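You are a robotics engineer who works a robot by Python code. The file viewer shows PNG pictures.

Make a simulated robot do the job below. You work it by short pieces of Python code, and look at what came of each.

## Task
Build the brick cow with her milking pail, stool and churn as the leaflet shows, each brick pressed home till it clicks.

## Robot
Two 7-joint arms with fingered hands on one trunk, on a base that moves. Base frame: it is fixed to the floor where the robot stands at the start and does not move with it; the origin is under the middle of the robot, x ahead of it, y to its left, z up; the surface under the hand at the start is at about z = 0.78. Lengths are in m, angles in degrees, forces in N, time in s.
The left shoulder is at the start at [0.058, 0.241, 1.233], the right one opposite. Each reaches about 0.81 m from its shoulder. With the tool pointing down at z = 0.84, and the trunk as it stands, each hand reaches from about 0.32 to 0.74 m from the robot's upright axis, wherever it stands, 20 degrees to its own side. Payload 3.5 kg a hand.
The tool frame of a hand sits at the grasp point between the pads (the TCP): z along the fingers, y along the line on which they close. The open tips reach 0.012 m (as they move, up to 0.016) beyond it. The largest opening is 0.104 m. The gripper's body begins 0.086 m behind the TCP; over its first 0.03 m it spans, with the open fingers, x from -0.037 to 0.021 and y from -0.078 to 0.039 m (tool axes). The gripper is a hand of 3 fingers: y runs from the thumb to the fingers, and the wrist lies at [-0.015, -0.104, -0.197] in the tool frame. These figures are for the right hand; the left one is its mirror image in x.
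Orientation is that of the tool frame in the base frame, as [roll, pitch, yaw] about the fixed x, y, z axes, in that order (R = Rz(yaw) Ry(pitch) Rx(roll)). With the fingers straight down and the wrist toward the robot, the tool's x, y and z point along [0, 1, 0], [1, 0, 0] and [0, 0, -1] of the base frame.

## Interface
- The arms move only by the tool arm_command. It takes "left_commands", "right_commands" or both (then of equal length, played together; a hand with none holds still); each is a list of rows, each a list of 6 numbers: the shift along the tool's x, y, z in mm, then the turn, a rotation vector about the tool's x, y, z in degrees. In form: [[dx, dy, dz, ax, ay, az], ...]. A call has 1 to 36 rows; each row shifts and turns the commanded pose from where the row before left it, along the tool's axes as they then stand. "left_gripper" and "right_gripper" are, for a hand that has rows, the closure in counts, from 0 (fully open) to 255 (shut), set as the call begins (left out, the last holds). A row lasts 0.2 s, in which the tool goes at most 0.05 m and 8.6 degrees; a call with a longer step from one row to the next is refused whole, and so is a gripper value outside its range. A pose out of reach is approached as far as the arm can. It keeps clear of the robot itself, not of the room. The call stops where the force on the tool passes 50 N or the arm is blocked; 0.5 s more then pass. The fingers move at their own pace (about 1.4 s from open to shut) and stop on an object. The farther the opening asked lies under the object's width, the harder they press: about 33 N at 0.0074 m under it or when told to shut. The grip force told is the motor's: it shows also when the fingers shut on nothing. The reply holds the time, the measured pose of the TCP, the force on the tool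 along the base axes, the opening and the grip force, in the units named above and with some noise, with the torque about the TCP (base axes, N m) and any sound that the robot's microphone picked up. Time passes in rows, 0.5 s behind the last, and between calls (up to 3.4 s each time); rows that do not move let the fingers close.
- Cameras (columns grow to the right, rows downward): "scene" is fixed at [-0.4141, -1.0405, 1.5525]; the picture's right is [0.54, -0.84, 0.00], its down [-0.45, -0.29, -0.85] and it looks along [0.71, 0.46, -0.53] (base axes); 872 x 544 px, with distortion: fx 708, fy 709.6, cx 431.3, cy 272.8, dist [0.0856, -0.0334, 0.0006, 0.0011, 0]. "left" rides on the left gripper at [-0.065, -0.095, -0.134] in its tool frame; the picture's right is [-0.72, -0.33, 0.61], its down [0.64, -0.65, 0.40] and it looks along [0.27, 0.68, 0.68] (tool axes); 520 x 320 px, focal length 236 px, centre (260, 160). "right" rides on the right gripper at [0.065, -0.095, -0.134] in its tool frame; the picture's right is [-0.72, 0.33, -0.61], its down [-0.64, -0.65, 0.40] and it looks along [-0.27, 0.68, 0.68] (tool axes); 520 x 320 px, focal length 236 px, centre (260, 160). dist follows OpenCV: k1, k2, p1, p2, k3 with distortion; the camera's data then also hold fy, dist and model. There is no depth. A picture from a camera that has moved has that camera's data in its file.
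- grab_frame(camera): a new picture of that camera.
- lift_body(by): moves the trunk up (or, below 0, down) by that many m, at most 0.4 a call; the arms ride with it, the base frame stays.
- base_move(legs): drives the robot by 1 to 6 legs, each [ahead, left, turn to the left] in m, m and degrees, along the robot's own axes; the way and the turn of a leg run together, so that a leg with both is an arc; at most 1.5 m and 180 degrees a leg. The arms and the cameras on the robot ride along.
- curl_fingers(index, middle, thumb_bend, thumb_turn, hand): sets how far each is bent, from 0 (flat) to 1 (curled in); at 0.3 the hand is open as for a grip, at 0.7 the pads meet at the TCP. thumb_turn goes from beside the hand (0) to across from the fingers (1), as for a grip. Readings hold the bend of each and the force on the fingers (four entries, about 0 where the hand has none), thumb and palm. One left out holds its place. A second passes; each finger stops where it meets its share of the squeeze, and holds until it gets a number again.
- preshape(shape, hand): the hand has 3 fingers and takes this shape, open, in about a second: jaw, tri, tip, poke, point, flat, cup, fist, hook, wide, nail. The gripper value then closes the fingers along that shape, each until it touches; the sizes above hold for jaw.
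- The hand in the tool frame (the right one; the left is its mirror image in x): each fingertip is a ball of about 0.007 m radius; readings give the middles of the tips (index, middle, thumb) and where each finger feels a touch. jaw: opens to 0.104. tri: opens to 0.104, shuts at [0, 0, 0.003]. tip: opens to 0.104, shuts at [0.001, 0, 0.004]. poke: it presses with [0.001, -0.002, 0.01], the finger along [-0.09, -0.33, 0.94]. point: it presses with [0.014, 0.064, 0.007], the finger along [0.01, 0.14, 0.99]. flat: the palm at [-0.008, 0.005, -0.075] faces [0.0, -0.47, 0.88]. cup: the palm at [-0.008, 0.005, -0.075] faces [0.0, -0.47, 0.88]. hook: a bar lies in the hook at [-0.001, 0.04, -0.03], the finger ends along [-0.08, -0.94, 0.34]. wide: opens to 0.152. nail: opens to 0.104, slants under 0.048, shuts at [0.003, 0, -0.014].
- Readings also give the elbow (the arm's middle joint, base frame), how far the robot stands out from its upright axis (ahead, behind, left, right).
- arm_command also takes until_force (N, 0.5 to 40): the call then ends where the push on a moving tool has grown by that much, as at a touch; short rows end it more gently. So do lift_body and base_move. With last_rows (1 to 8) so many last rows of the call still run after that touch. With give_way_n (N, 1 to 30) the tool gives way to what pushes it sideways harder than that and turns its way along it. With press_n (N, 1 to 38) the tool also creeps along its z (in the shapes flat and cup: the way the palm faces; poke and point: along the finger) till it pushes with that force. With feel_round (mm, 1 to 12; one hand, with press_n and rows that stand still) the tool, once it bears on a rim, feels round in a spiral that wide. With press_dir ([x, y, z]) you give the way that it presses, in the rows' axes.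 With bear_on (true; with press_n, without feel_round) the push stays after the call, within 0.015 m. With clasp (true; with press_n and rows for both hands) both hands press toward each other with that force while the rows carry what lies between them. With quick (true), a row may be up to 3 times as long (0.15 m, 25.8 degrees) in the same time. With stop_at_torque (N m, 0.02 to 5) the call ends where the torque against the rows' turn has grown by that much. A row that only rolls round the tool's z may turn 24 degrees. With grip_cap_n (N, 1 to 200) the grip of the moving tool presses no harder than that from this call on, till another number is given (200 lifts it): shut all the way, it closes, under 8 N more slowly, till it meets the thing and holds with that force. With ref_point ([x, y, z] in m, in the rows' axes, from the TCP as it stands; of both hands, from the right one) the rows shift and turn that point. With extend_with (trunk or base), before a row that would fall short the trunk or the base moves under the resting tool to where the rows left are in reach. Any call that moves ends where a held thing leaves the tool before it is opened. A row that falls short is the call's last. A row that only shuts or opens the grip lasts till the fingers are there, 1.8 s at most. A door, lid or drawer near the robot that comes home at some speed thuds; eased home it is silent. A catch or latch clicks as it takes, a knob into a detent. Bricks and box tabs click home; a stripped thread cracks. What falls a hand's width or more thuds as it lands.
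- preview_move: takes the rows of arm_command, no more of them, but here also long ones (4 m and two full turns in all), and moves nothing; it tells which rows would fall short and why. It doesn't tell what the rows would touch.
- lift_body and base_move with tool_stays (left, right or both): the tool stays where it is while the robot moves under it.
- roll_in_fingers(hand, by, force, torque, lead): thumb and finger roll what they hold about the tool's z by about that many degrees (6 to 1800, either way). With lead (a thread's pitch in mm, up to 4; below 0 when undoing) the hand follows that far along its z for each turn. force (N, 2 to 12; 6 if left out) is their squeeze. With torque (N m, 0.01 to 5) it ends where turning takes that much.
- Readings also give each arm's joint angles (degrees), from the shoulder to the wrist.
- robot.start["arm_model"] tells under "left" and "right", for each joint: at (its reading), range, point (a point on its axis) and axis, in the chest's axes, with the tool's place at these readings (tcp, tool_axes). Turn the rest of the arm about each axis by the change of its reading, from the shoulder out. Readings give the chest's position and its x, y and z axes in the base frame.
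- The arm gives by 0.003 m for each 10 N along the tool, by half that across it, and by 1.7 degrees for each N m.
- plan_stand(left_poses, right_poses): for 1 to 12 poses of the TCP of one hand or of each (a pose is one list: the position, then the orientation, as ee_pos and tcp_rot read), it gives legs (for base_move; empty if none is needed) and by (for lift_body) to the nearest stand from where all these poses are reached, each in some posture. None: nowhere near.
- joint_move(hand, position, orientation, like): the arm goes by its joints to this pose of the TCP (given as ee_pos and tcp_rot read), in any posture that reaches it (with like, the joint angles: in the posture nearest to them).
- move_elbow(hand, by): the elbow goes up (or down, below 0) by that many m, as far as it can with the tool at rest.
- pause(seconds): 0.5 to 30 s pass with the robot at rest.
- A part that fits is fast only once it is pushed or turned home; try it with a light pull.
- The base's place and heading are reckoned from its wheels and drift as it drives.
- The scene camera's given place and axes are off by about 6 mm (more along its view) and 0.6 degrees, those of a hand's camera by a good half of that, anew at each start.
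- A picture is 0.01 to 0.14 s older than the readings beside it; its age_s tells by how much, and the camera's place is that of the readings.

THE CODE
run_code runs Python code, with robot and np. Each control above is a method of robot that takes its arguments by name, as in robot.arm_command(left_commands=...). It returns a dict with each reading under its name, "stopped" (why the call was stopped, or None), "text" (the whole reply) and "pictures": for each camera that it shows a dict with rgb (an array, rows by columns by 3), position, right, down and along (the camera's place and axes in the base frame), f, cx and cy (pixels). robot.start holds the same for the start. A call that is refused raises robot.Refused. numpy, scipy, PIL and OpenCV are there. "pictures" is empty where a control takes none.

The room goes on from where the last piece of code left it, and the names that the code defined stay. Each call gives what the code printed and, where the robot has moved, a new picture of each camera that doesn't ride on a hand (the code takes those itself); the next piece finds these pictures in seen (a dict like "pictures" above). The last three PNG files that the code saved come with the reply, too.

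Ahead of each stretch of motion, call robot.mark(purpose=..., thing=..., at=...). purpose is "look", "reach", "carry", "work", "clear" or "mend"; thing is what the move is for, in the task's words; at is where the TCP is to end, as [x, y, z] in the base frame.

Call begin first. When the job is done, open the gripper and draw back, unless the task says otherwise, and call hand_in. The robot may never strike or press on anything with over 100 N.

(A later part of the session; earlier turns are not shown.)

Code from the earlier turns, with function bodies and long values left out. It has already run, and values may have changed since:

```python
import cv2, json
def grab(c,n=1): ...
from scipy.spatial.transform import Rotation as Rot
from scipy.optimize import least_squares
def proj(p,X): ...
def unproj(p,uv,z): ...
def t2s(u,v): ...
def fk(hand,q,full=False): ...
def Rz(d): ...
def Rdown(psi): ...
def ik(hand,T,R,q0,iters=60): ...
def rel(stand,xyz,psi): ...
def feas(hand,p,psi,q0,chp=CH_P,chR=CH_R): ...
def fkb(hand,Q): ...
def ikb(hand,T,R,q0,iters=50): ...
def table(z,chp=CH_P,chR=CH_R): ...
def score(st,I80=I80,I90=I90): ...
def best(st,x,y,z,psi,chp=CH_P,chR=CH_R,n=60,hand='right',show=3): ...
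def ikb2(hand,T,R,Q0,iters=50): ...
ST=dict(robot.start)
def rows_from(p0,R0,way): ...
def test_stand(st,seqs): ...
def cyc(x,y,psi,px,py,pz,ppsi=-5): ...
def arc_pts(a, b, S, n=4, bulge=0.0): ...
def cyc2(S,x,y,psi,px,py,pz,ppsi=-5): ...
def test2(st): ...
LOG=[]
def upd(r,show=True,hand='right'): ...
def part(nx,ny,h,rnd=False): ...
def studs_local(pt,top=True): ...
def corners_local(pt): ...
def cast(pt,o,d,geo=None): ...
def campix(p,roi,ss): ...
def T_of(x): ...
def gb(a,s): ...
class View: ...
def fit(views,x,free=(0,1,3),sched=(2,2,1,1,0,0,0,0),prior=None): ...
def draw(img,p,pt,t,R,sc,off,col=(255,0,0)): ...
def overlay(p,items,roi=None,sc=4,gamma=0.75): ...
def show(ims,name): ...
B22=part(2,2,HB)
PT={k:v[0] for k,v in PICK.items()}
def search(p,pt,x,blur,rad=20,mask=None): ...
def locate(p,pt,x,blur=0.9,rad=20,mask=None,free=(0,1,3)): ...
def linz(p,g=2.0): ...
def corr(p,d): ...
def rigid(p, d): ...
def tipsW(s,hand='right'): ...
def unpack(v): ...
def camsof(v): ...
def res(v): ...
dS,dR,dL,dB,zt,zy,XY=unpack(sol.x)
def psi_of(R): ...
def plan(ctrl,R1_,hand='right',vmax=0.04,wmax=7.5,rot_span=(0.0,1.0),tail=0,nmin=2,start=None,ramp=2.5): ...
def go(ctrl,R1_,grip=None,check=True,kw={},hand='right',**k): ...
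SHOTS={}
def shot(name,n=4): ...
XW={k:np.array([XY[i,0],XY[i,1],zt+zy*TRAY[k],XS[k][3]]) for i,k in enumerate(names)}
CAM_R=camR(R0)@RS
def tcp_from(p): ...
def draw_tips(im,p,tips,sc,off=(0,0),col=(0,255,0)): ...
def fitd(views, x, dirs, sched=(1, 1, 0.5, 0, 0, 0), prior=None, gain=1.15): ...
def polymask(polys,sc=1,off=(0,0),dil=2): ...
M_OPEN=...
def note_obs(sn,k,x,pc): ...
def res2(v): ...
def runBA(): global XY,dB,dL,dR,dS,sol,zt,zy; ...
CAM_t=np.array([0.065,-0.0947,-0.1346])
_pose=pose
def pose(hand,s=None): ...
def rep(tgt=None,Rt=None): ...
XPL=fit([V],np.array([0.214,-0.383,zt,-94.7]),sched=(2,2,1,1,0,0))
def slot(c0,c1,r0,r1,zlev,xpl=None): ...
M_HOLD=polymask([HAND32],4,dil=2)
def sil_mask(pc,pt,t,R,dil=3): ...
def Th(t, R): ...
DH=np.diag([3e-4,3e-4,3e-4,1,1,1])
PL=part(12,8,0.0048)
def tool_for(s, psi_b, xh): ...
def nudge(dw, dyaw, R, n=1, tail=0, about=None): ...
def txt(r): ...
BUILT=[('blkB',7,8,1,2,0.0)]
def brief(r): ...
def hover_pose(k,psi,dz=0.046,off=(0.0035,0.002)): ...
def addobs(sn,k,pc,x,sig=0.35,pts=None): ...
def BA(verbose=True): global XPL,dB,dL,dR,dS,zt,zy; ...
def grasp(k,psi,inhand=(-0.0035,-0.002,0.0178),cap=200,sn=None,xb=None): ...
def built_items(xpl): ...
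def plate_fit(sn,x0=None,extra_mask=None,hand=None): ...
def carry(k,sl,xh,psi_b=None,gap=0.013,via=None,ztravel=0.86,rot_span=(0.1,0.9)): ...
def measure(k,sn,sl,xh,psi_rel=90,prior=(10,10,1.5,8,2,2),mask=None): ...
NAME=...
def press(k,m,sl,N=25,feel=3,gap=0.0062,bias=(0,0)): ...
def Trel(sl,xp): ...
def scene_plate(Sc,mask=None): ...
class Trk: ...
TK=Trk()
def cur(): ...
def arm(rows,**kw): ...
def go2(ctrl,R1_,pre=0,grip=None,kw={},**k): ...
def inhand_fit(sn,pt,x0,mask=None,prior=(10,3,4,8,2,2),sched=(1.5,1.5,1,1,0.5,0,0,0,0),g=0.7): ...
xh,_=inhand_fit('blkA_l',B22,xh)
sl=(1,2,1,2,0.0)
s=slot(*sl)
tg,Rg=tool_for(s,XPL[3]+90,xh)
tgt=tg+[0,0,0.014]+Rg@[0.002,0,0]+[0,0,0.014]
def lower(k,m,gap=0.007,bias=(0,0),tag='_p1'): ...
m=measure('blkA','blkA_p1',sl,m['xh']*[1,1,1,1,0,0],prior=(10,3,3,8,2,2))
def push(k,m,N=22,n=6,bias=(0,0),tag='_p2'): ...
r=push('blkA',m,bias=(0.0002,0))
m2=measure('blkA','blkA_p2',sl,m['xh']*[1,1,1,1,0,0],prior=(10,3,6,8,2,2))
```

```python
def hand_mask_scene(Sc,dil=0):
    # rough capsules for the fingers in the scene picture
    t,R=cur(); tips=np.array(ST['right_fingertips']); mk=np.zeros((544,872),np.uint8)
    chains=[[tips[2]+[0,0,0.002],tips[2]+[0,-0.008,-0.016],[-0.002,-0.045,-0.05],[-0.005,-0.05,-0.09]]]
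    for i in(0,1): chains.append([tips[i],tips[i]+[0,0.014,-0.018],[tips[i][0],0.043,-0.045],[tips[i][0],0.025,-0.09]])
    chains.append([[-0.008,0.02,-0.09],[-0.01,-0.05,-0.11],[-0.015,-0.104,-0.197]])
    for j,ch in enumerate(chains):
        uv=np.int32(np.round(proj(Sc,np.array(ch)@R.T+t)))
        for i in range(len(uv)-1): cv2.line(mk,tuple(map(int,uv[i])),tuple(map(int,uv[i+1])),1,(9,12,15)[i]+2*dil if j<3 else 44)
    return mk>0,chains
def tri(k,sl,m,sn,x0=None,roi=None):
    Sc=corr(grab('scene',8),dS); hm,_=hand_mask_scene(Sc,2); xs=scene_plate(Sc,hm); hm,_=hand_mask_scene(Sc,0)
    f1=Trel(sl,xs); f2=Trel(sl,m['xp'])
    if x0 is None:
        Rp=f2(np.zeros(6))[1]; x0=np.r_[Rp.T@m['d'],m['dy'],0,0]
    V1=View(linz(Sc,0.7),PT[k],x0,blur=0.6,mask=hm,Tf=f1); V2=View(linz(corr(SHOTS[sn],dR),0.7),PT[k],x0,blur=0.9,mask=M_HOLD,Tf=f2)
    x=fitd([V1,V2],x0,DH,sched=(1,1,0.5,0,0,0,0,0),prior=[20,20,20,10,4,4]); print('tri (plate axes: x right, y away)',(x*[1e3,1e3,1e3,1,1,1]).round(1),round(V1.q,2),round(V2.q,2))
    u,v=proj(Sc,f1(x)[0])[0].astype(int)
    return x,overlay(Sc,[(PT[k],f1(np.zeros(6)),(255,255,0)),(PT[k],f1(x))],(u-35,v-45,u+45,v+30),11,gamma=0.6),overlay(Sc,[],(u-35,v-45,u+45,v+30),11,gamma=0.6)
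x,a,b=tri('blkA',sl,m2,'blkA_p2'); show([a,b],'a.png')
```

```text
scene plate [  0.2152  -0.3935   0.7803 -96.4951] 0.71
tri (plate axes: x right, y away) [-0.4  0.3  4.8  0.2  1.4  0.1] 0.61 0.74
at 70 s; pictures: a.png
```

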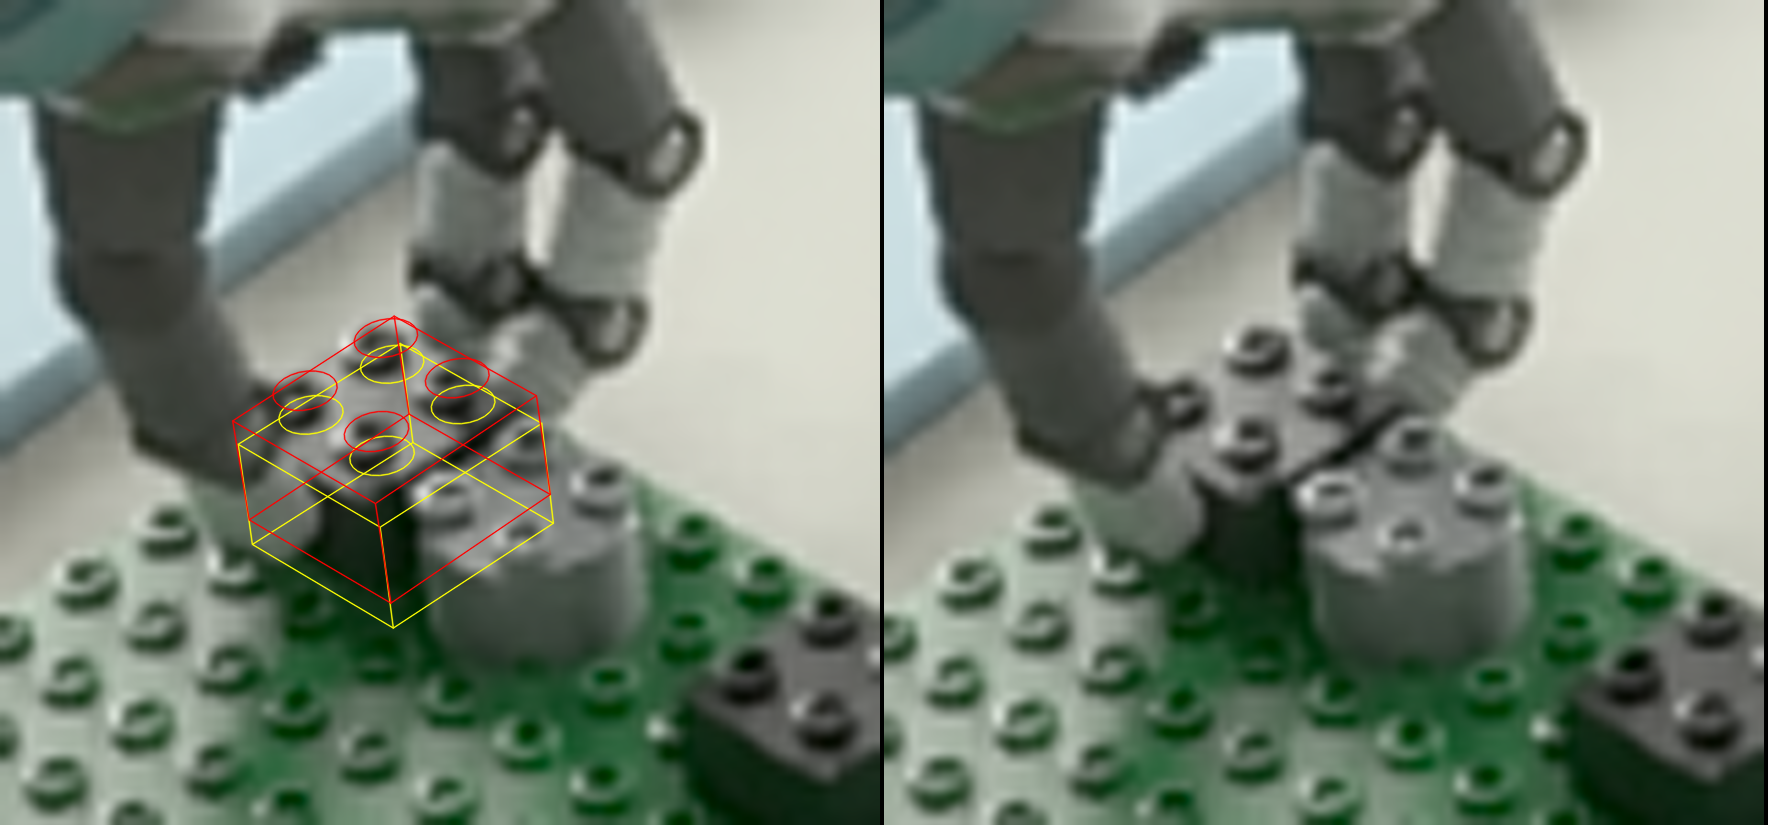

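```python
def hole_centres(p,uv0,rpx):
    # darkest blob centroid near each predicted point
    g=p['rgb'].astype(np.float32).mean(2); out=[]
    for (u,v),rr in zip(uv0,rpx):
        for it in range(6):
            k=int(rr*2+2); U,V=np.meshgrid(np.arange(int(u)-k,int(u)+k+1),np.arange(int(v)-k,int(v)+k+1))
            if U.min()<0 or V.min()<0 or U.max()>=g.shape[1] or V.max()>=g.shape[0]: u=v=np.nan; break
            G=g[V,U]; d=np.hypot(U-u,V-v); win=np.clip(rr*1.25+0.5-d,0,1)
            lo=G[d<rr*1.1].min(); hi=np.percentile(G[(d>rr*1.1)&(d<rr*1.6)],35)
            w=np.clip((lo+0.7*(hi-lo))-G,0,None)*win
            if w.sum()<=0: u=v=np.nan; break
            u,v=(w*U).sum()/w.sum(),(w*V).sum()/w.sum()
        out.append((u,v))
    return np.array(out)
def holes_of(p,pt,t,R,mask):
    X=studs_local(pt)@R.T+t; uv=proj(p,X); z=(X-p['position'])@p['along']; rp=0.0029*p['f']/z
    ok=np.array([0<=u<519 and 0<=v<319 and not mask[int(round(v)),int(round(u))] for u,v in uv])
    h=np.full((len(X),2),np.nan); h[ok]=hole_centres(p,uv[ok],rp[ok]); return X,uv,h
ims=[]
for sn,k,sl_,xp_,zz in (('blkB_p2','blkB',(7,8,1,2,0.0),None,0),('blkA_p2','blkA',sl,m2['xp'],0.0044)):
    pc=corr(SHOTS[sn],dR)
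    if xp_ is None:
        B_=BUILT; BUILT=[]; t,R=tcp_from(SHOTS[sn]); xp_=plate_fit(sn,x0=np.array([0.2151,-0.3872,0.7803,-95.2,0,0]),extra_mask=sil_mask(pc,B22,*Th(t,R)(np.array([-0.0045,-0.0024,0.0172,0,0,0])))); BUILT=B_
    t,R=Trel(sl_,xp_)(np.array([0,0,zz,0,0,0]))
    X,uv,h=holes_of(pc,B22,t,R,np.zeros((320,520),bool)); print(sn,(h-uv).round(2).tolist())
    print('   offsets mm',((unproj(pc,np.nan_to_num(h),X[0,2])-X)*1000).round(1)[:,:2].tolist())
    Xp,uvp,hp=holes_of(pc,PL,*T_of(xp_),M_HOLD|sil_mask(pc,B22,t,R,5)); near=(np.linalg.norm(Xp-t,axis=1)<0.05)&np.isfinite(hp[:,0])
    print('   plate holes px',np.median((hp-uvp)[near],0).round(2),near.sum())
    im=overlay(pc,[(B22,(t,R),(255,255,0))],(215,170,295,245),11,gamma=0.5)
    for u,v in h[np.isfinite(h[:,0])]: cv2.drawMarker(im,(int((u-215+.5)*11),int((v-170+.5)*11)),(255,0,0),cv2.MARKER_CROSS,12)
    ims.append(im)
show(ims,'a.png')
```

```text
blkB_p2 plate [  0.2144  -0.3876   0.7802 -95.327    0.0579  -0.0105] q 0.7
blkB_p2 [[-0.08, -0.39], [0.14, -0.33], [0.86, 18.31], [-0.27, -0.23]]
   offsets mm [[0.2, 0.2], [0.3, -0.0], [-11.7, -4.9], [0.0, 0.3]]
   plate holes px [-0.04 -0.16] 15
blkA_p2 [[-1.43, -0.56], [-1.2, -0.88], [1.51, -13.37], [-1.41, -0.6]]
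   offsets mm [[-0.2, 1.2], [0.1, 1.2], [10.2, 1.4], [-0.3, 1.4]]
   plate holes px [ 0.16 -2.36] 12
at 70 s; pictures: a.png
```

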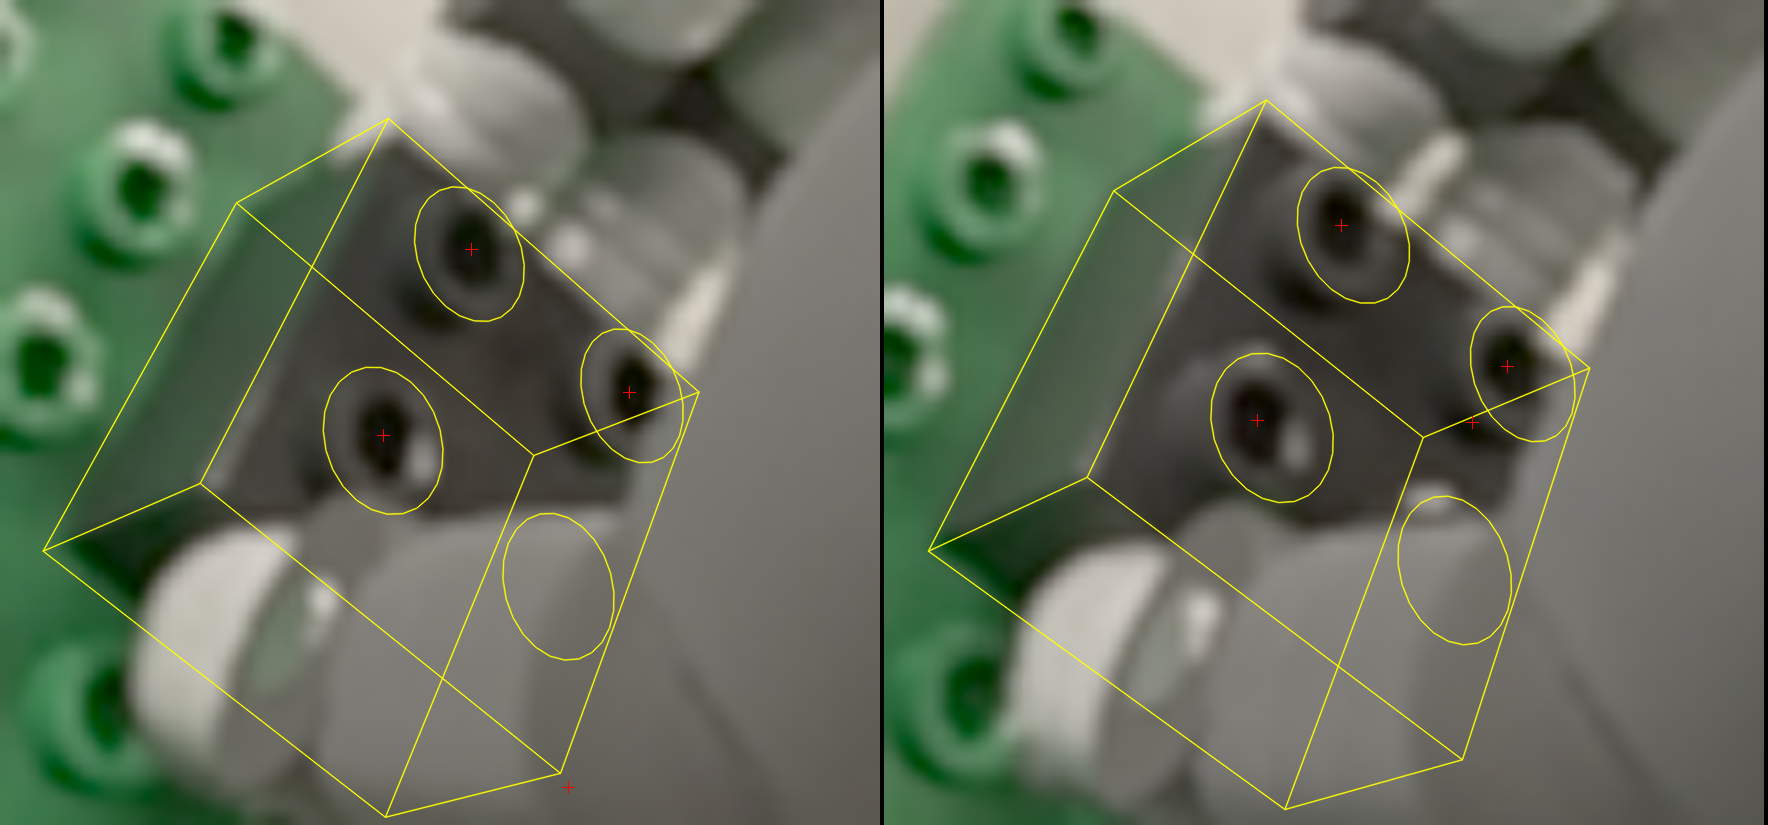

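```python
def find_holes(p,X,mask,rs=0.0045,minc=0.18):
    g=gb(p['rgb'].astype(np.float32).mean(2),0.5); uv=proj(p,X); z=(X-p['position'])@p['along']; out=np.full((len(X),2),np.nan)
    an=np.linspace(0,2*np.pi,12,endpoint=False); ci=np.c_[np.cos(an),np.sin(an),0*an]
    for i,((u,v),zz) in enumerate(zip(uv,z)):
        if zz<0.03 or not(8<u<511 and 8<v<311): continue
        ring=proj(p,X[i]+ci*0.0038)-[u,v]; inn=np.vstack([proj(p,X[i]+ci[::2]*0.0013)-[u,v],[[0,0]]])
        k=rs*p['f']/zz; gu,gv=np.meshgrid(np.arange(-k,k+.01,0.5),np.arange(-k,k+.01,0.5)); ok=np.hypot(gu,gv)<=k
        cu,cv_=u+gu[ok],v+gv[ok]
        sm=lambda o: cv2.remap(g,(cu[:,None]+o[:,0]).astype(np.float32),(cv_[:,None]+o[:,1]).astype(np.float32),cv2.INTER_LINEAR,borderMode=cv2.BORDER_REPLICATE)
        a=np.sort(sm(ring),1)[:,:7].mean(1); b=sm(inn).mean(1); sc=(a-b)/(a+8); j=sc.argmax()
        if sc[j]<minc: continue
        c=np.array([cu[j],cv_[j]]); rr=np.int32(np.round(np.clip(c+np.vstack([ring*0.9,[[0,0]]]),0,[519,319])))
        if mask is not None and mask[rr[:,1],rr[:,0]].mean()>0.1: continue
        # centroid within the ring ellipse
        A=np.linalg.pinv(np.c_[ring[0]-ring[6],ring[3]-ring[9]]/2); kk=int(np.abs(ring).max()+2); thr=b[j]+0.65*(a[j]-b[j])
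        for it in range(4):
            U,V=np.meshgrid(np.clip(np.arange(int(c[0])-kk,int(c[0])+kk+2),0,519),np.clip(np.arange(int(c[1])-kk,int(c[1])+kk+2),0,319))
            e=np.hypot(A[0,0]*(U-c[0])+A[0,1]*(V-c[1]),A[1,0]*(U-c[0])+A[1,1]*(V-c[1]))
            w=np.clip(thr-g[V,U],0,0.7*(thr-b[j]))*np.clip((1.0-e)*5,0,1)
            if w.sum()<=0: break
            c=np.array([(w*U).sum(),(w*V).sum()])/w.sum()
        out[i]=c
    return out
def built_mask(pc,x0,dil=3):
    mk=np.zeros((320,520),bool)
    for pt,(t,R) in built_items(x0): mk|=sil_mask(pc,pt,t,R,dil)
    return mk
def plate_fit(sn,x0=None,extra_mask=None,hand=None):
    p=SHOTS[sn]; pc=corr(p,dR); x=np.r_[XPL,0,0] if x0 is None else np.array(x0,float)
    Ls=studs_local(PL)
    for rs in (0.006,0.003,0.002):
        mk=(M_HOLD if hand is None else hand)|built_mask(pc,x)
        if extra_mask is not None: mk=mk|extra_mask
        t,R=T_of(x); h=find_holes(pc,Ls@R.T+t,mk,rs); ok=np.isfinite(h[:,0])
        def rsd(y):
            t,R=T_of(y); return np.r_[((proj(pc,Ls[ok]@R.T+t)-h[ok])/0.3).ravel(),y[4:]/0.15,(y[2]-XPL[2])/0.002]
        x=least_squares(rsd,x,loss='cauchy' if rs<0.005 else 'soft_l1',x_scale=[1e-3,1e-3,1e-3,.5,.5,.5]).x
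    e=np.linalg.norm(rsd(x)[:-3].reshape(-1,2),axis=1)*0.3
    print(sn,'plate',x,'n',ok.sum(),'med px',round(float(np.median(e)),2),'out',int((e>1).sum())); plate_fit.h=(Ls[ok],h[ok],e)
    return x
for sn in('blkA_p0','blkA_p1','blkA_p2','g1_p1','g1_p2','g1_t1'):
    t,R=tcp_from(SHOTS[sn]); xp=plate_fit(sn,x0=np.r_[XPL,0,0] if sn[:4]!='g1_p' else np.array([0.215,-0.3885,0.7803,-95.3,0,0]),extra_mask=sil_mask(corr(SHOTS[sn],dR),B22,*Th(t,R)(m['xh'])))
    if sn=='blkA_p2':
        pc=corr(SHOTS[sn],dR); t,R=Trel(sl,xp)(np.array([0,0,0.0044,0,0,0])); X=studs_local(B22)@R.T+t; h=find_holes(pc,X,None,0.003,0.1)
        print('   offsets mm',((unproj(pc,np.nan_to_num(h),X[0,2])-X)*1000).round(1)[:,:2].tolist()); xpA=xp
```

```text
blkA_p0 plate [  0.2167  -0.3932   0.7808 -96.2485  -0.034   -0.054 ] n 25 med px 0.16 out 0
blkA_p1 plate [  0.2158  -0.3922   0.7814 -96.2494   0.0039   0.0422] n 22 med px 0.23 out 0
blkA_p2 plate [  0.216   -0.3921   0.7833 -96.2334  -0.0478  -0.0112] n 21 med px 0.25 out 0
   offsets mm [[-1.8, 0.7], [-1.5, 0.6], [25.1, 186.4], [-1.8, 0.8]]
g1_p1 plate [  0.2151  -0.3873   0.7806 -95.3306  -0.0079   0.0292] n 37 med px 0.15 out 0
g1_p2 plate [  0.2137  -0.3907   0.7816 -95.7079  -0.0318  -0.0705] n 33 med px 0.13 out 0
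g1_t1 plate [  0.2129  -0.3937   0.7795 -96.1897   0.0154  -0.0453] n 42 med px 0.13 out 0
at 70 s; pictures: none, as the robot has not moved
```

```python
t,R=tcp_from(SHOTS['blkA_p2']); xin=R.T@(slot(*sl,xpA)+[-0.0017,0.0007,0.0044]-t); print('true in hand',xin*1000)
def inhand_holes(sn,pt,x0,sy=1.0,sz=1.0,mask=None,tilt=1.0):
    p=SHOTS[sn]; pc=corr(p,dR); t,R=tcp_from(p); f=Th(t,R); x=np.array(x0,float); x0=x.copy(); Ls=studs_local(pt)
    mk=M_THUMB if mask is None else mask
    for rs in (0.0045,0.002):
        tb,Rb=f(x); h=find_holes(pc,Ls@Rb.T+tb,mk,rs,0.12); ok=np.isfinite(h[:,0])
        def rsd(y):
            tb,Rb=f(y); return np.r_[((proj(pc,Ls[ok]@Rb.T+tb)-h[ok])/0.3).ravel(),(y[1]-x0[1])/(sy*1e-3),(y[2]-x0[2])/(sz*1e-3),(y[4:]-x0[4:])/tilt]
        x=least_squares(rsd,x,loss='soft_l1',x_scale=[1e-3,1e-3,1e-3,1,1,1]).x
    e=np.linalg.norm(rsd(x)[:-4].reshape(-1,2),axis=1)*0.3
    print(sn,'in hand',(x*[1e3,1e3,1e3,1,1,1]).round(2),'n',ok.sum(),'res',e.round(2)); inhand_holes.h=h[ok]
    return x
M_THUMB=polymask([[(916,945),(925,900),(945,880),(985,877),(1010,887),(1095,885),(1112,815),(1135,775),(1200,690),(1290,445),(1350,412),(1500,440),(2079,560),(2079,1279),(1780,1279),(1680,1160),(1530,1030),(1447,880),(1230,1005),(1160,1040),(1115,1032),(1060,998),(950,972)]],4,dil=0)
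def measure(k,sn,sl,xh,sy=1.0,sz=1.0,mask=None,hmask=None,tilt=1.0):
    p=SHOTS[sn]; pc=corr(p,dR); t,R=tcp_from(p); f=Th(t,R)
    xh2=inhand_holes(sn,PT[k],xh,sy,sz,hmask,tilt)
    xp=plate_fit(sn,extra_mask=sil_mask(pc,PT[k],*f(xh2)),hand=mask)
    s=slot(*sl,xp); tb,Rb=f(xh2)
    dy=(np.degrees(np.arctan2(Rb[1,0],Rb[0,0]))-xp[3]+45)%90-45
    print('brick-slot mm',((tb-s)*1000).round(1),'yaw',round(dy,1),'slot in hand',(R.T@(s-t)*1000).round(1))
    c0,c1,r0,r1,_=sl; roi=(140,120,330,310); sc=5
    im=overlay(pc,[(a,b,(0,255,255)) for a,b in built_items(xp)]+[(PT[k],(s,T_of(xp)[1]@Rz(0 if c1-c0>=r1-r0 else 90)),(255,255,0)),(PT[k],(tb,Rb))],roi,sc,gamma=0.65)
    for u,v in np.vstack([inhand_holes.h,plate_fit.h[1]]): cv2.drawMarker(im,(int((u-roi[0]+.5)*sc),int((v-roi[1]+.5)*sc)),(255,0,255),cv2.MARKER_CROSS,8)
    return dict(xh=xh2,xp=xp,d=tb-s,dy=dy,R=R,im=im,t=t)
xh=np.r_[xin,-1.3,0,0]
robot.mark(purpose='mend',thing=NAME['blkA'],at=[0.258,-0.331,0.802])
r=arm([[0,0,-5,0,0,0]]+nudge([0.0012,-0.0007,0.002],0,R)); brief(r)
shot('blkA_p3',6); m=measure('blkA','blkA_p3',sl,xh,sy=3,sz=0.2); show(m['im'],'a.png')
```

```text
true in hand [-1.7397 -3.7069 14.3756]
t 71.0 stop: None heard: None F [-1.5, 1.7, 6.7] w 0.0197 gf 32.7 q [-32.6, 13.2, 58.2, 109.7, 44.0, -58.4, -8.7]
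  touch [[5.6, 12.7, 4.2], [-11.4, 13.4, 2.8], [-0.2, -19.1, 2.6]] ff [22.2, 10.5, 0.0, 0.0, 34.3, 0.0]
blkA_p3 in hand [-0.8  -3.93 14.38 -1.87 -0.12  0.09] n 3 res [0.04 0.07 0.05]
blkA_p3 plate [  0.2144  -0.3925   0.7806 -96.0354  -0.0448  -0.0102] n 20 med px 0.17 out 0
brick-slot mm [-0.4  1.5  3.2] yaw 0.6 slot in hand [-2.2 -3.3 17.6]
at 71 s; pictures: scene, a.png
```

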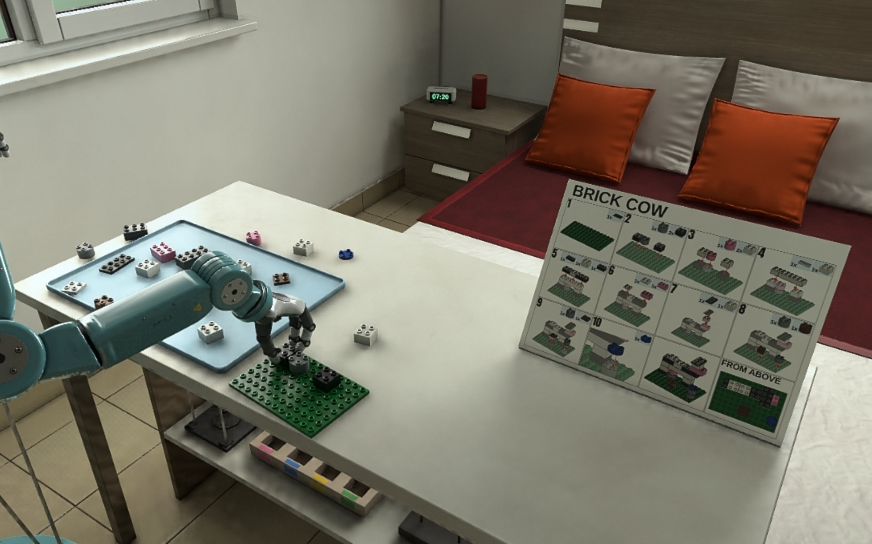

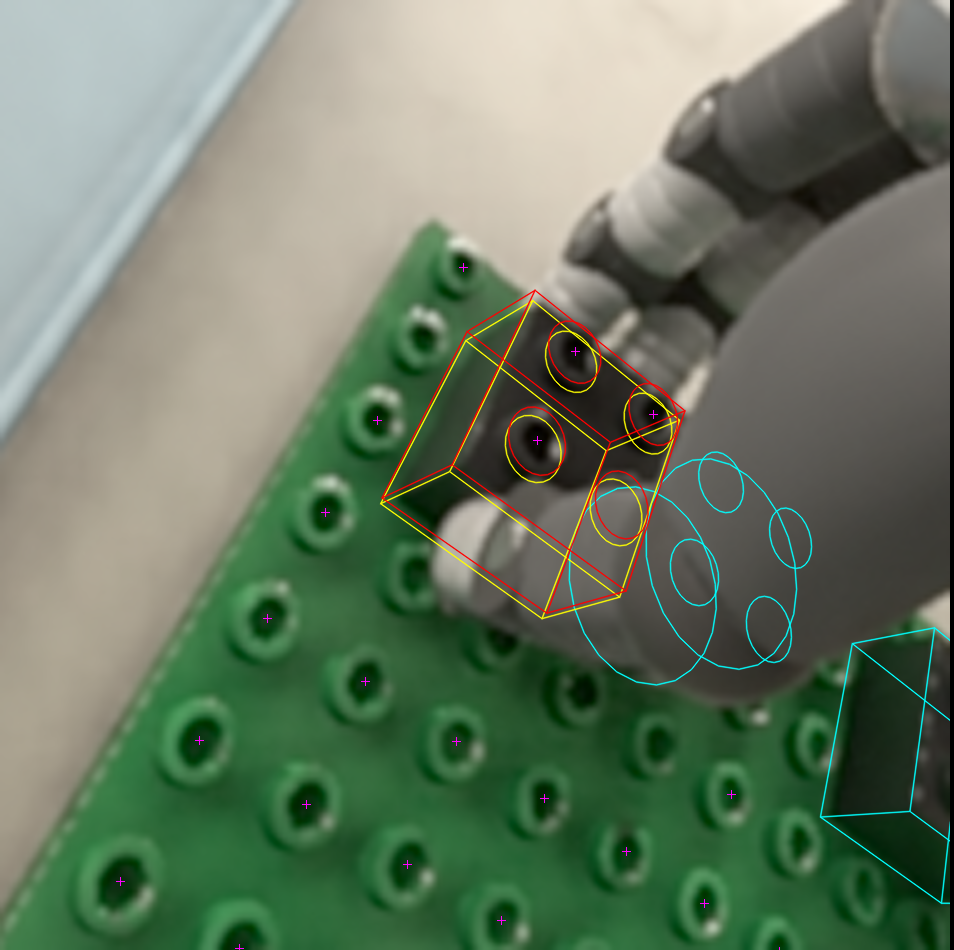

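```python
robot.mark(purpose='work',thing=NAME['blkA'],at=[0.258,-0.331,0.801])
r=arm([[0]*6]*6,press_n=24); brief(r); print('  meanF',r.get('right_mean force')); rep()
shot('blkA_p4',6); m2=measure('blkA','blkA_p4',sl,m['xh'],sy=1.5,sz=1.5); show(m2['im'],'a.png')
```

```text
t 72.4 stop: None heard: None F [-4.3, 1.7, 22.9] w 0.0194 gf 33.4 q [-32.4, 13.3, 58.0, 109.1, 44.0, -57.8, -9.0]
  touch [[6.0, 12.8, 5.6], [-10.6, 12.1, 2.7], [1.9, -20.9, 3.7]] ff [28.7, 9.6, 0.0, 0.1, 43.3, 0.0]
  meanF [-4.04, 2.55, 19.86]
tcp [ 0.2591 -0.3313  0.8027] psi -7.21 tilt [ 0.26 -0.33]
blkA_p4 in hand [-1.39 -3.9  14.85 -2.36 -0.06  0.29] n 3 res [0.12 0.11 0.02]
blkA_p4 plate [  0.2162  -0.3929   0.7811 -96.0814  -0.0791   0.0295] n 19 med px 0.16 out 0
brick-slot mm [0.2 0.7 1.6] yaw 1.1 slot in hand [-2.  -4.  16.5]
at 72 s; pictures: scene, a.png
```

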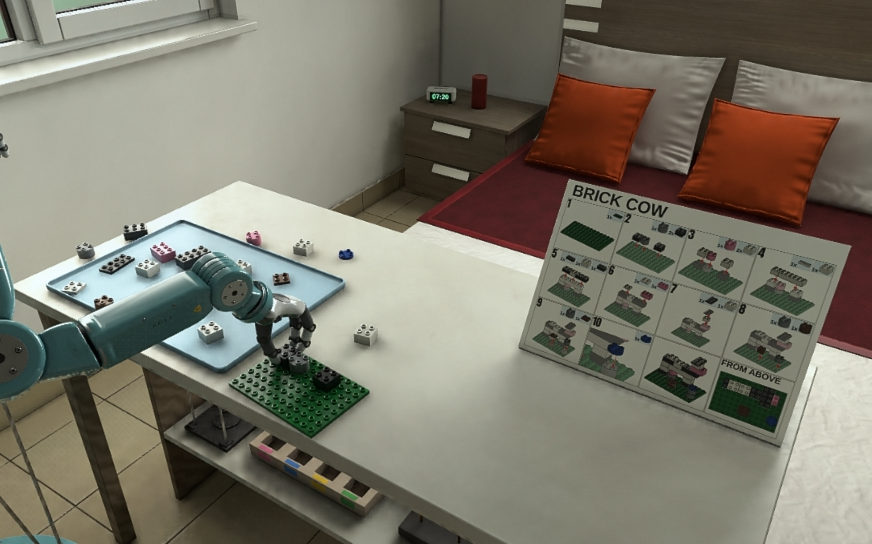

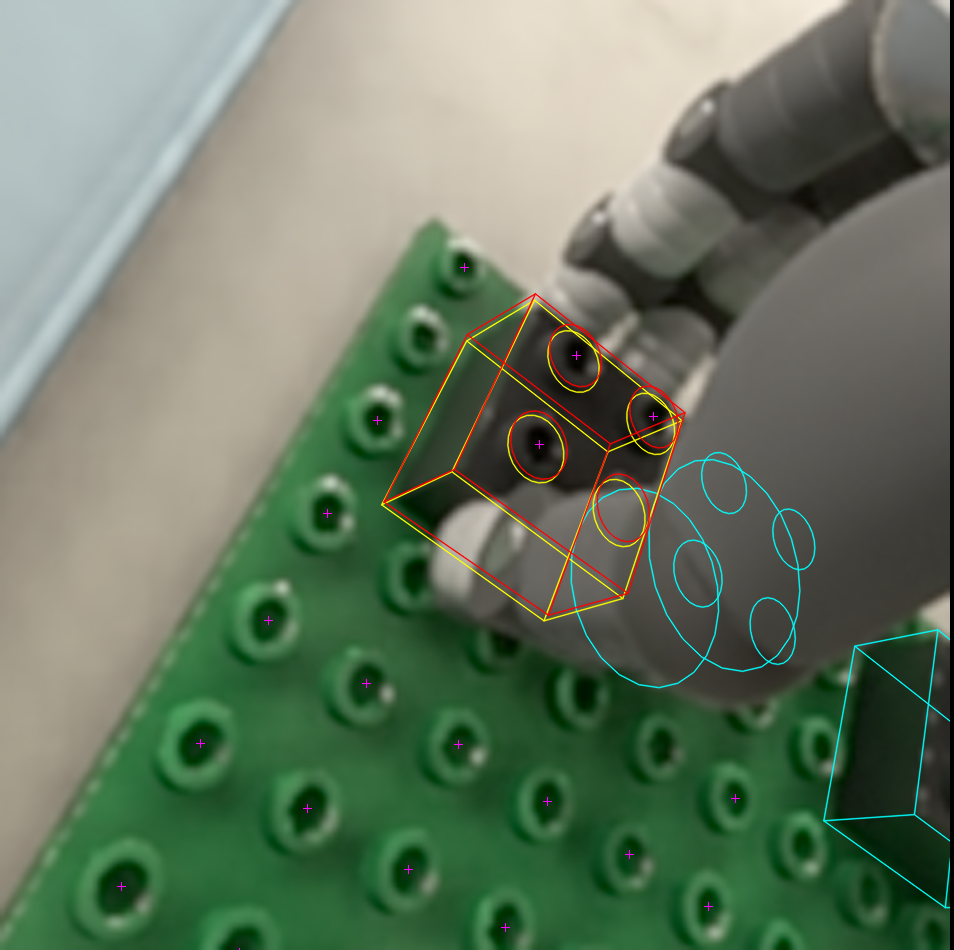

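```python
def top_press(k,xin,ztop,N=24,load=22,at=(-0.002,0.0),openc=150,n=7):
    # xin: slot (bottom centre) in tool axes now; ztop: height of stud tops over it
    t,R=cur(); robot.mark(purpose='work',thing=NAME[k],at=[float(v) for v in t+R@np.array(xin)+[0,0,ztop+0.008]])
    up=(ztop+0.0155-xin[2])*1000+0.3*load; dx=(xin[0]-at[0])*1000; dy=(xin[1]-at[1])*1000
    rest=up-4.5
    r=arm([[0,0,-1.5,0,0,0],[0,0,-3,0,0,0],[0,0,-0.4*rest,0,0,0],[dx/2,dy/2,-0.4*rest,0,0,0],[dx/2,dy/2,-0.2*rest,0,0,0]],right_gripper=openc); brief(r)
    r=arm([[0]*6],right_gripper=255,grip_cap_n=200); brief(r)
    r=arm([[0]*6]*n,press_n=N); brief(r); print('  meanF',r.get('right_mean force'),r['right_fingertips']); rep()
    shot(k+'_t1',3); return r
r=top_press('blkA',[-0.002,-0.004,0.0165],0.0192+0.0046+0.0012)
show(overlay(corr(SHOTS['blkA_t1'],dR),[],(150,130,330,310),5),'a.png')
```

```text
t 73.9 stop: None heard: None F [-1.0, -0.2, 0.8] w 0.0426 gf 0.1 q [-34.5, 13.5, 60.0, 113.1, 45.1, -60.8, -7.1]
t 76.4 stop: stopped in row 1 (right hand): the held thing left the tool; the commanded pose is now the measured one heard: None F [0.9, -1.1, 0.2] w 0.0003 gf 15.4 q [-34.4, 13.5, 60.0, 113.0, 45.1, -60.9, -7.1]
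Traceback (most recent call last):
  File "code51", line 11, in <module>
    r=top_press('blkA',[-0.002,-0.004,0.0165],0.0192+0.0046+0.0012)
  File "code51", line 8, in top_press
    r=arm([[0]*6],right_gripper=255,grip_cap_n=200); brief(r)
                                                     ~~~~~^^^
  File "code30", line 16, in brief
    if 'right_touch' in r: print('  touch',(np.array(r['right_touch'])*1000).round(1).tolist(),'ff',r['right_finger forces'])
                                            ~~~~~~~~^^^^^^^^^^^^^^^^^^
ValueError: setting an array element with a sequence. The requested array has an inhomogeneous shape after 1 dimensions. The detected shape was (3,) + inhomogeneous part.
at 76 s; pictures: scene
```

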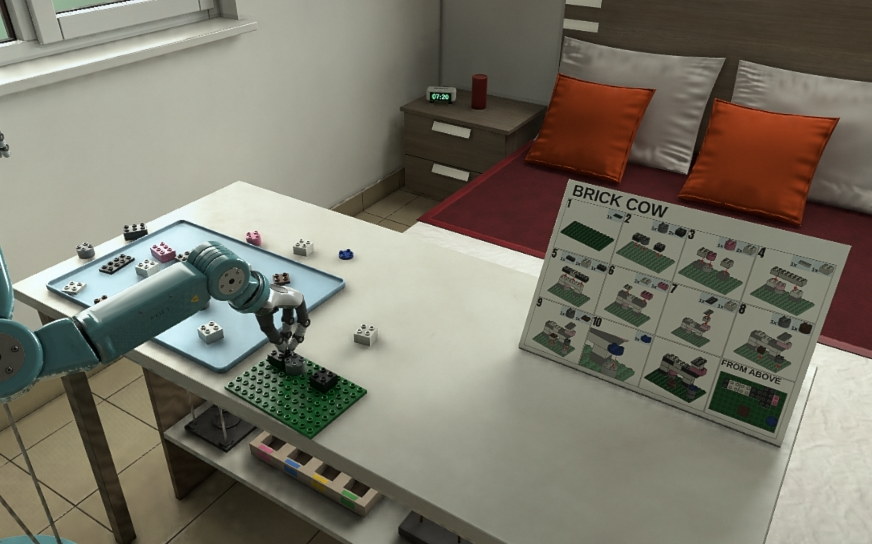

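```python
def brief(r):
    print('t',r['clock'],'stop:',r['stopped'],'heard:',r.get('heard'),'F',r['right_contact_force'],'w',r['right_gripper_width'],'gf',r['right_gripper_force'],'q',r['right_joint angles'])
    if r.get('right_touch'): print('  touch',[None if a is None or len(a)==0 else [round(v*1000,1) for v in a] for a in r['right_touch']],'ff',r['right_finger forces'])
for r in LOG[-2:]: brief(r); print(r['right_ee_pos'],r['right_fingertips'])
shot('blkA_t0',4); Sc=corr(grab('scene',8),dS)
show([overlay(corr(SHOTS['blkA_t0'],dR),[],(150,130,330,310),5),overlay(Sc,[(PL,np.r_[XPL,0,0])],(215,315,375,445),6,gamma=0.7)],'a.png')
```

```text
t 73.9 stop: None heard: None F [-1.0, -0.2, 0.8] w 0.0426 gf 0.1 q [-34.5, 13.5, 60.0, 113.1, 45.1, -60.8, -7.1]
[0.2535, -0.3309, 0.8224] [[0.0062, 0.0291, 0.004], [-0.0114, 0.0277, 0.0039], [0.0001, -0.0301, 0.0027]]
t 76.4 stop: stopped in row 1 (right hand): the held thing left the tool; the commanded pose is now the measured one heard: None F [0.9, -1.1, 0.2] w 0.0003 gf 15.4 q [-34.4, 13.5, 60.0, 113.0, 45.1, -60.9, -7.1]
  touch [None, [-7.6, 4.1, 10.2], None] ff [0.1, 0.5, 0.1, 0.1, 0.0, 0.0]
[0.254, -0.3308, 0.8223] [[0.0064, 0.0048, 0.0037], [-0.0113, 0.0071, 0.0031], [-0.0013, -0.0058, 0.0026]]
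at 76 s; pictures: a.png
```

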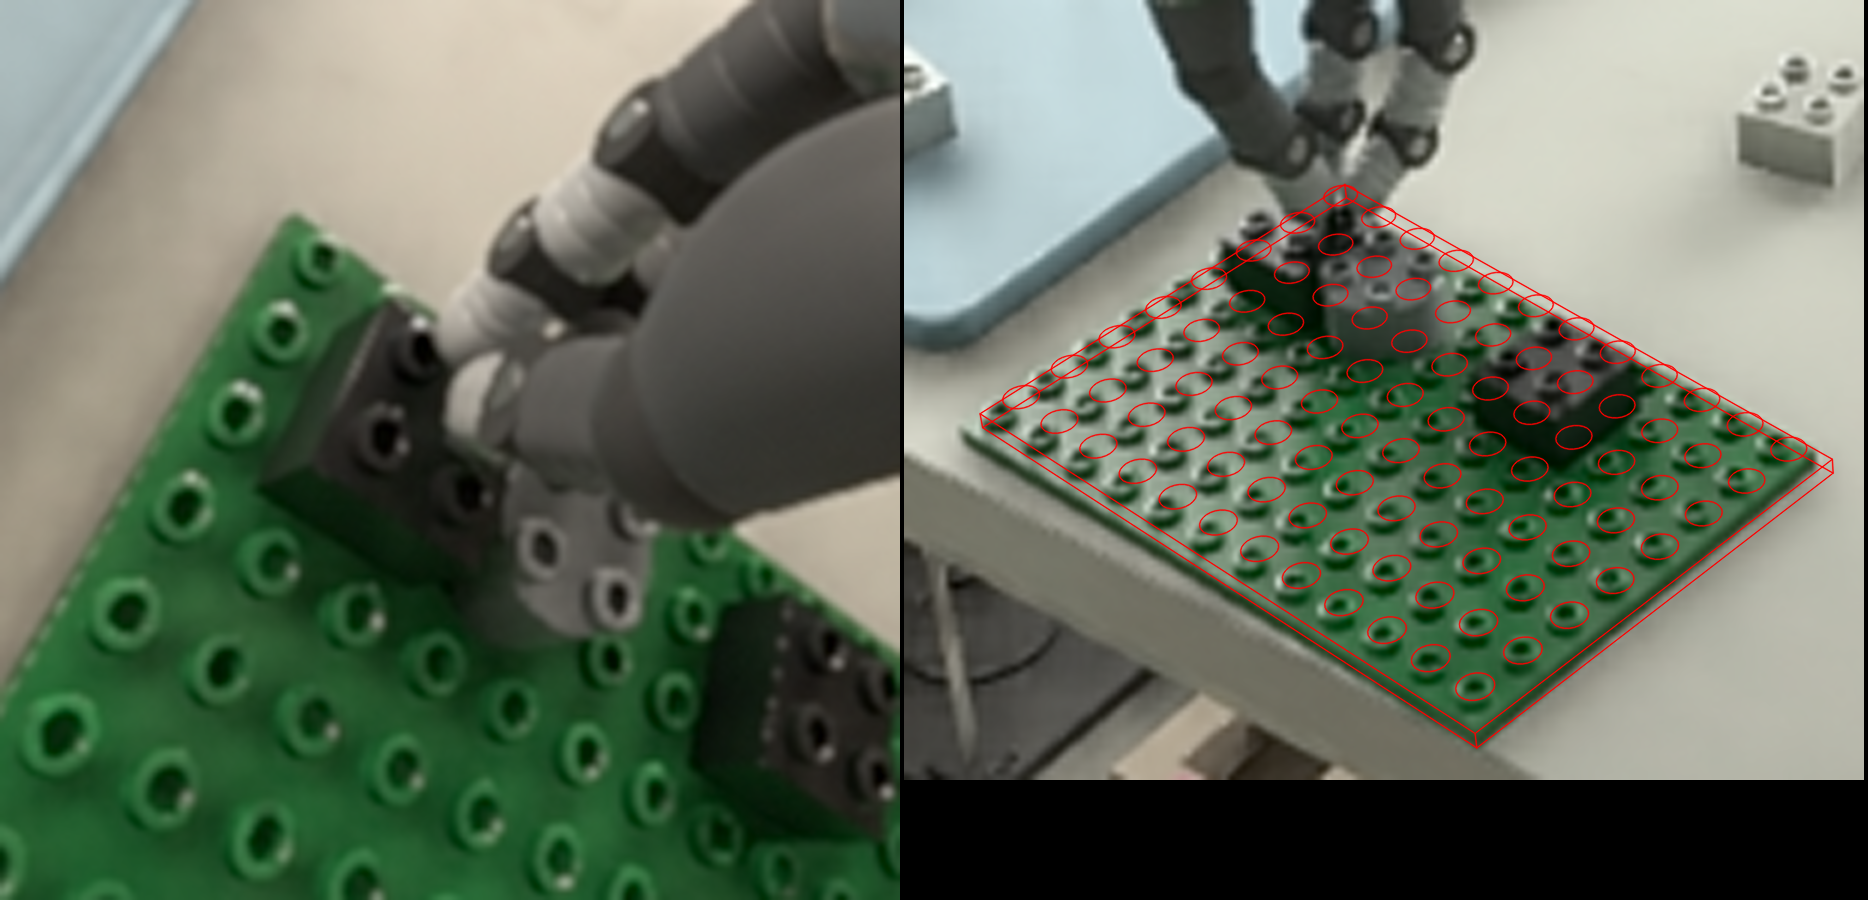

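```python
M_SHUT=polymask([[(440,330),(490,270),(520,200),(600,140),(700,60),(900,-150),(1900,-150),(1900,950),(1500,950),(1100,430),(700,535),(590,490),(480,470),(445,420)]],5,(150,130),dil=2)
BUILT.append(('blkA',1,2,1,2,0.0))
xp=plate_fit('blkA_t0',x0=np.array([0.208,-0.392,0.7803,-93.5,0,0]),hand=M_SHUT); XPL[[0,1,3]]=xp[[0,1,3]]
pc=corr(SHOTS['blkA_t0'],dR); t,R=tcp_from(SHOTS['blkA_t0']); xin=R.T@(slot(*sl,xp)-t); print('slot in hand',xin*1000)
def seat_height(sn,k,sl_,xp,mask):
    pc=corr(SHOTS[sn],dR); t,R=Trel(sl_,xp)(np.zeros(6)); X=studs_local(PT[k])@R.T+t; h=find_holes(pc,X,mask,0.003,0.12); ok=np.isfinite(h[:,0])
    d=(proj(pc,X+[0,0,0.001])-proj(pc,X))[ok]; e=(h-proj(pc,X))[ok]
    hh=(d*e).sum(1)/(d*d).sum(1); side=(d[:,0]*e[:,1]-d[:,1]*e[:,0])/np.linalg.norm(d,axis=1)
    print(k,'height over seat mm',hh.round(1),'side px',side.round(1)); return hh
for b in BUILT: seat_height('blkA_t0',b[0],b[1:],xp,M_SHUT)
show(overlay(pc,[(PL,xp)]+[(a,b,(0,255,255)) for a,b in built_items(xp)],(150,130,330,310),5),'a.png')
```

```text
blkA_t0 plate [  0.2102  -0.3903   0.781  -93.9287  -0.0191   0.0061] n 19 med px 0.22 out 0
slot in hand [ 1.628  -7.1397 36.495 ]
blkB height over seat mm [0.4 0.2 0.5 0.6] side px [-0.2 -0.2 -0.   0.5]
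g1 height over seat mm [0.6 0.4] side px [ 0.1 -0. ]
blkA height over seat mm [1.1] side px [-0.3]
at 76 s; pictures: a.png
```

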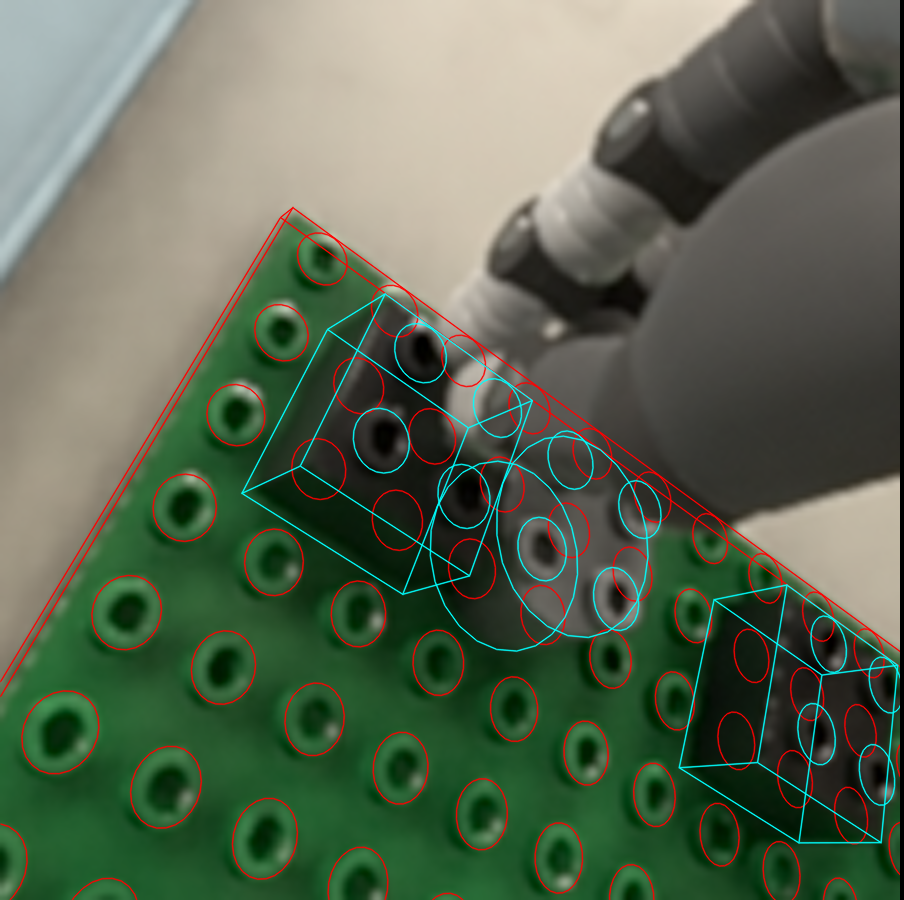

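```python
r=arm([[0,0,-3.5,0,0,0],[3.6,-6.5,0,0,0,0]]); brief(r)
r=arm([[0]*6]*7,press_n=22); brief(r); print('  meanF',r.get('right_mean force'),r['right_fingertips']); rep()
shot('blkA_t1',4)
xp=plate_fit('blkA_t1',x0=xp,hand=M_SHUT); XPL[[0,1,3]]=xp[[0,1,3]]
```

```text
t 77.3 stop: None heard: None F [-0.1, -0.2, -0.3] w 0.0003 gf 33.3 q [-35.2, 12.5, 60.2, 115.0, 44.9, -61.3, -6.6]
t 78.8 stop: None heard: click F [-2.7, 0.3, 20.5] w 0.0003 gf 32.7 q [-34.5, 12.0, 59.2, 113.5, 44.1, -59.1, -7.7]
  meanF [-1.18, 0.12, 13.54] [[0.0061, -0.002, 0.0019], [-0.0094, 0.0039, 0.001], [-0.0017, 0.0009, -0.0003]]
tcp [ 0.2502 -0.3285  0.8181] psi -7.18 tilt [ 0.67 -0.86]
blkA_t1 plate [  0.2102  -0.3919   0.7804 -93.8907  -0.0358   0.0053] n 20 med px 0.22 out 0
at 79 s; pictures: scene
```

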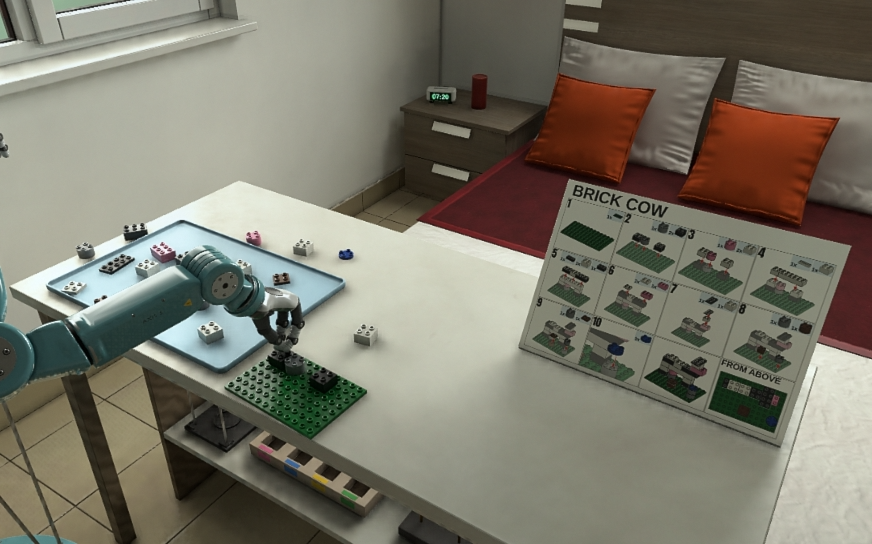

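```python
def shot(name,n=4):
    p=grab('right',n); p['raw']=tcp_from(p); t,R=cur()
    p['position']=t+R@CAM_t; A=CAM_R@R.T; p['right'],p['down'],p['along']=A
    p['tips']=np.array(ST['right_fingertips']); SHOTS[name]=p; return p
U_,_,Vt_=np.linalg.svd(CAM_R); CAM_R=U_@Vt_
def locate_h(sn,k,x0=None,mask=None,rs0=0.006,free_z=False):
    pc=corr(SHOTS[sn],dR); x=np.array(XW[k] if x0 is None else x0,float); z0=x[2]; Ls=studs_local(PT[k]); mk=M_OPEN if mask is None else mask
    for rs in (rs0,0.002):
        t,R=T_of(x); h=find_holes(pc,Ls@R.T+t,mk,rs,0.12); ok=np.isfinite(h[:,0])
        def rsd(y):
            t,R=T_of(y); return np.r_[((proj(pc,Ls[ok]@R.T+t)-h[ok])/0.2).ravel(),(y[2]-z0)/(0.01 if free_z else 1e-5)]
        x=least_squares(rsd,x,loss='soft_l1',x_scale=[1e-3,1e-3,1e-3,1]).x
    e=np.linalg.norm(rsd(x)[:-1].reshape(-1,2),axis=1)*0.2
    locate_h.ok=ok.sum()>=3 and np.median(e)<0.5
    print(sn,k,x,'d',((x-XW[k])*[1e3,1e3,1e3,1]).round(1),'n',ok.sum(),'res',e.round(2)); return x
def reach(k,psi,via,dz=0.046,grip=105,load=0,off=(0.003,0.002),opened=False,rot_span=(0.1,0.9),first=None):
    tgt,Rg=hover_pose(k,psi,dz,off)
    t,R=cur()
    if not opened:
        robot.mark(purpose='clear',thing=NAME[BUILT[-1][0]],at=[float(t[0]),float(t[1]),float(t[2]+0.03)])
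        u=0.4*load
        r=arm([[0,0,-0.3*u,0,0,0],[0,0,-0.5*u-1,0,0,0],[0,0,-0.2*u-5,0,0,0]],right_gripper=grip); brief(r)
    else:
        robot.mark(purpose='clear',thing=NAME[BUILT[-1][0]],at=[float(t[0]),float(t[1]),float(t[2]+0.03)])
        r=arm([[0,0,-0.4*load,0,0,0],[0,0,-8,0,0,0]])
    robot.mark(purpose='reach',thing=NAME[k],at=[float(tgt[0]),float(tgt[1]),float(tgt[2]-dz)])
    t,R=cur()
    r=go2([(t[0],t[1],t[2]+(0.04 if first is None else first))]+list(via)+[(tgt[0],tgt[1],tgt[2]+0.025),tgt],Rg,grip=grip,tail=1,rot_span=rot_span); brief(r); rep(tgt,Rg)
    shot(k+'_h'); x=locate_h(k+'_h',k); locate_h(k+'_h',k,free_z=True)
    show(overlay(corr(SHOTS[k+'_h'],dR),[(PT[k],x)],(100,110,340,320),4),'a.png')
    return x
xb=reach('wRight',10,[(0.30,-0.36,0.88)],load=21,opened=True)
```

```text
rows 8 dev [[-0.4, 1.1, -6.2], [1.2, 1.1, -6.1]]
t 81.5 stop: None heard: None F [0.1, -0.3, 1.4] w 0.0612 gf 0.2 q [-23.1, 44.3, 54.8, 72.5, 68.9, -60.1, -35.3]
tcp [ 0.3812 -0.4005  0.8408] psi 9.95 tilt [-0.35  0.08] err mm [ 0.3  0.7 -3.7] rot err [ 0.08  0.35 -0.05]
wRight_h wRight [ 0.3818 -0.4054  0.7803  9.9682] d [ 2.3 -1.   0.  -0.4] n 3 res [0.07 0.38 0.23]
wRight_h wRight [ 0.3798 -0.4046  0.7836  9.9453] d [ 0.3 -0.2  3.3 -0.4] n 3 res [0.08 0.1  0.18]
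at 82 s; pictures: scene, a.png
```

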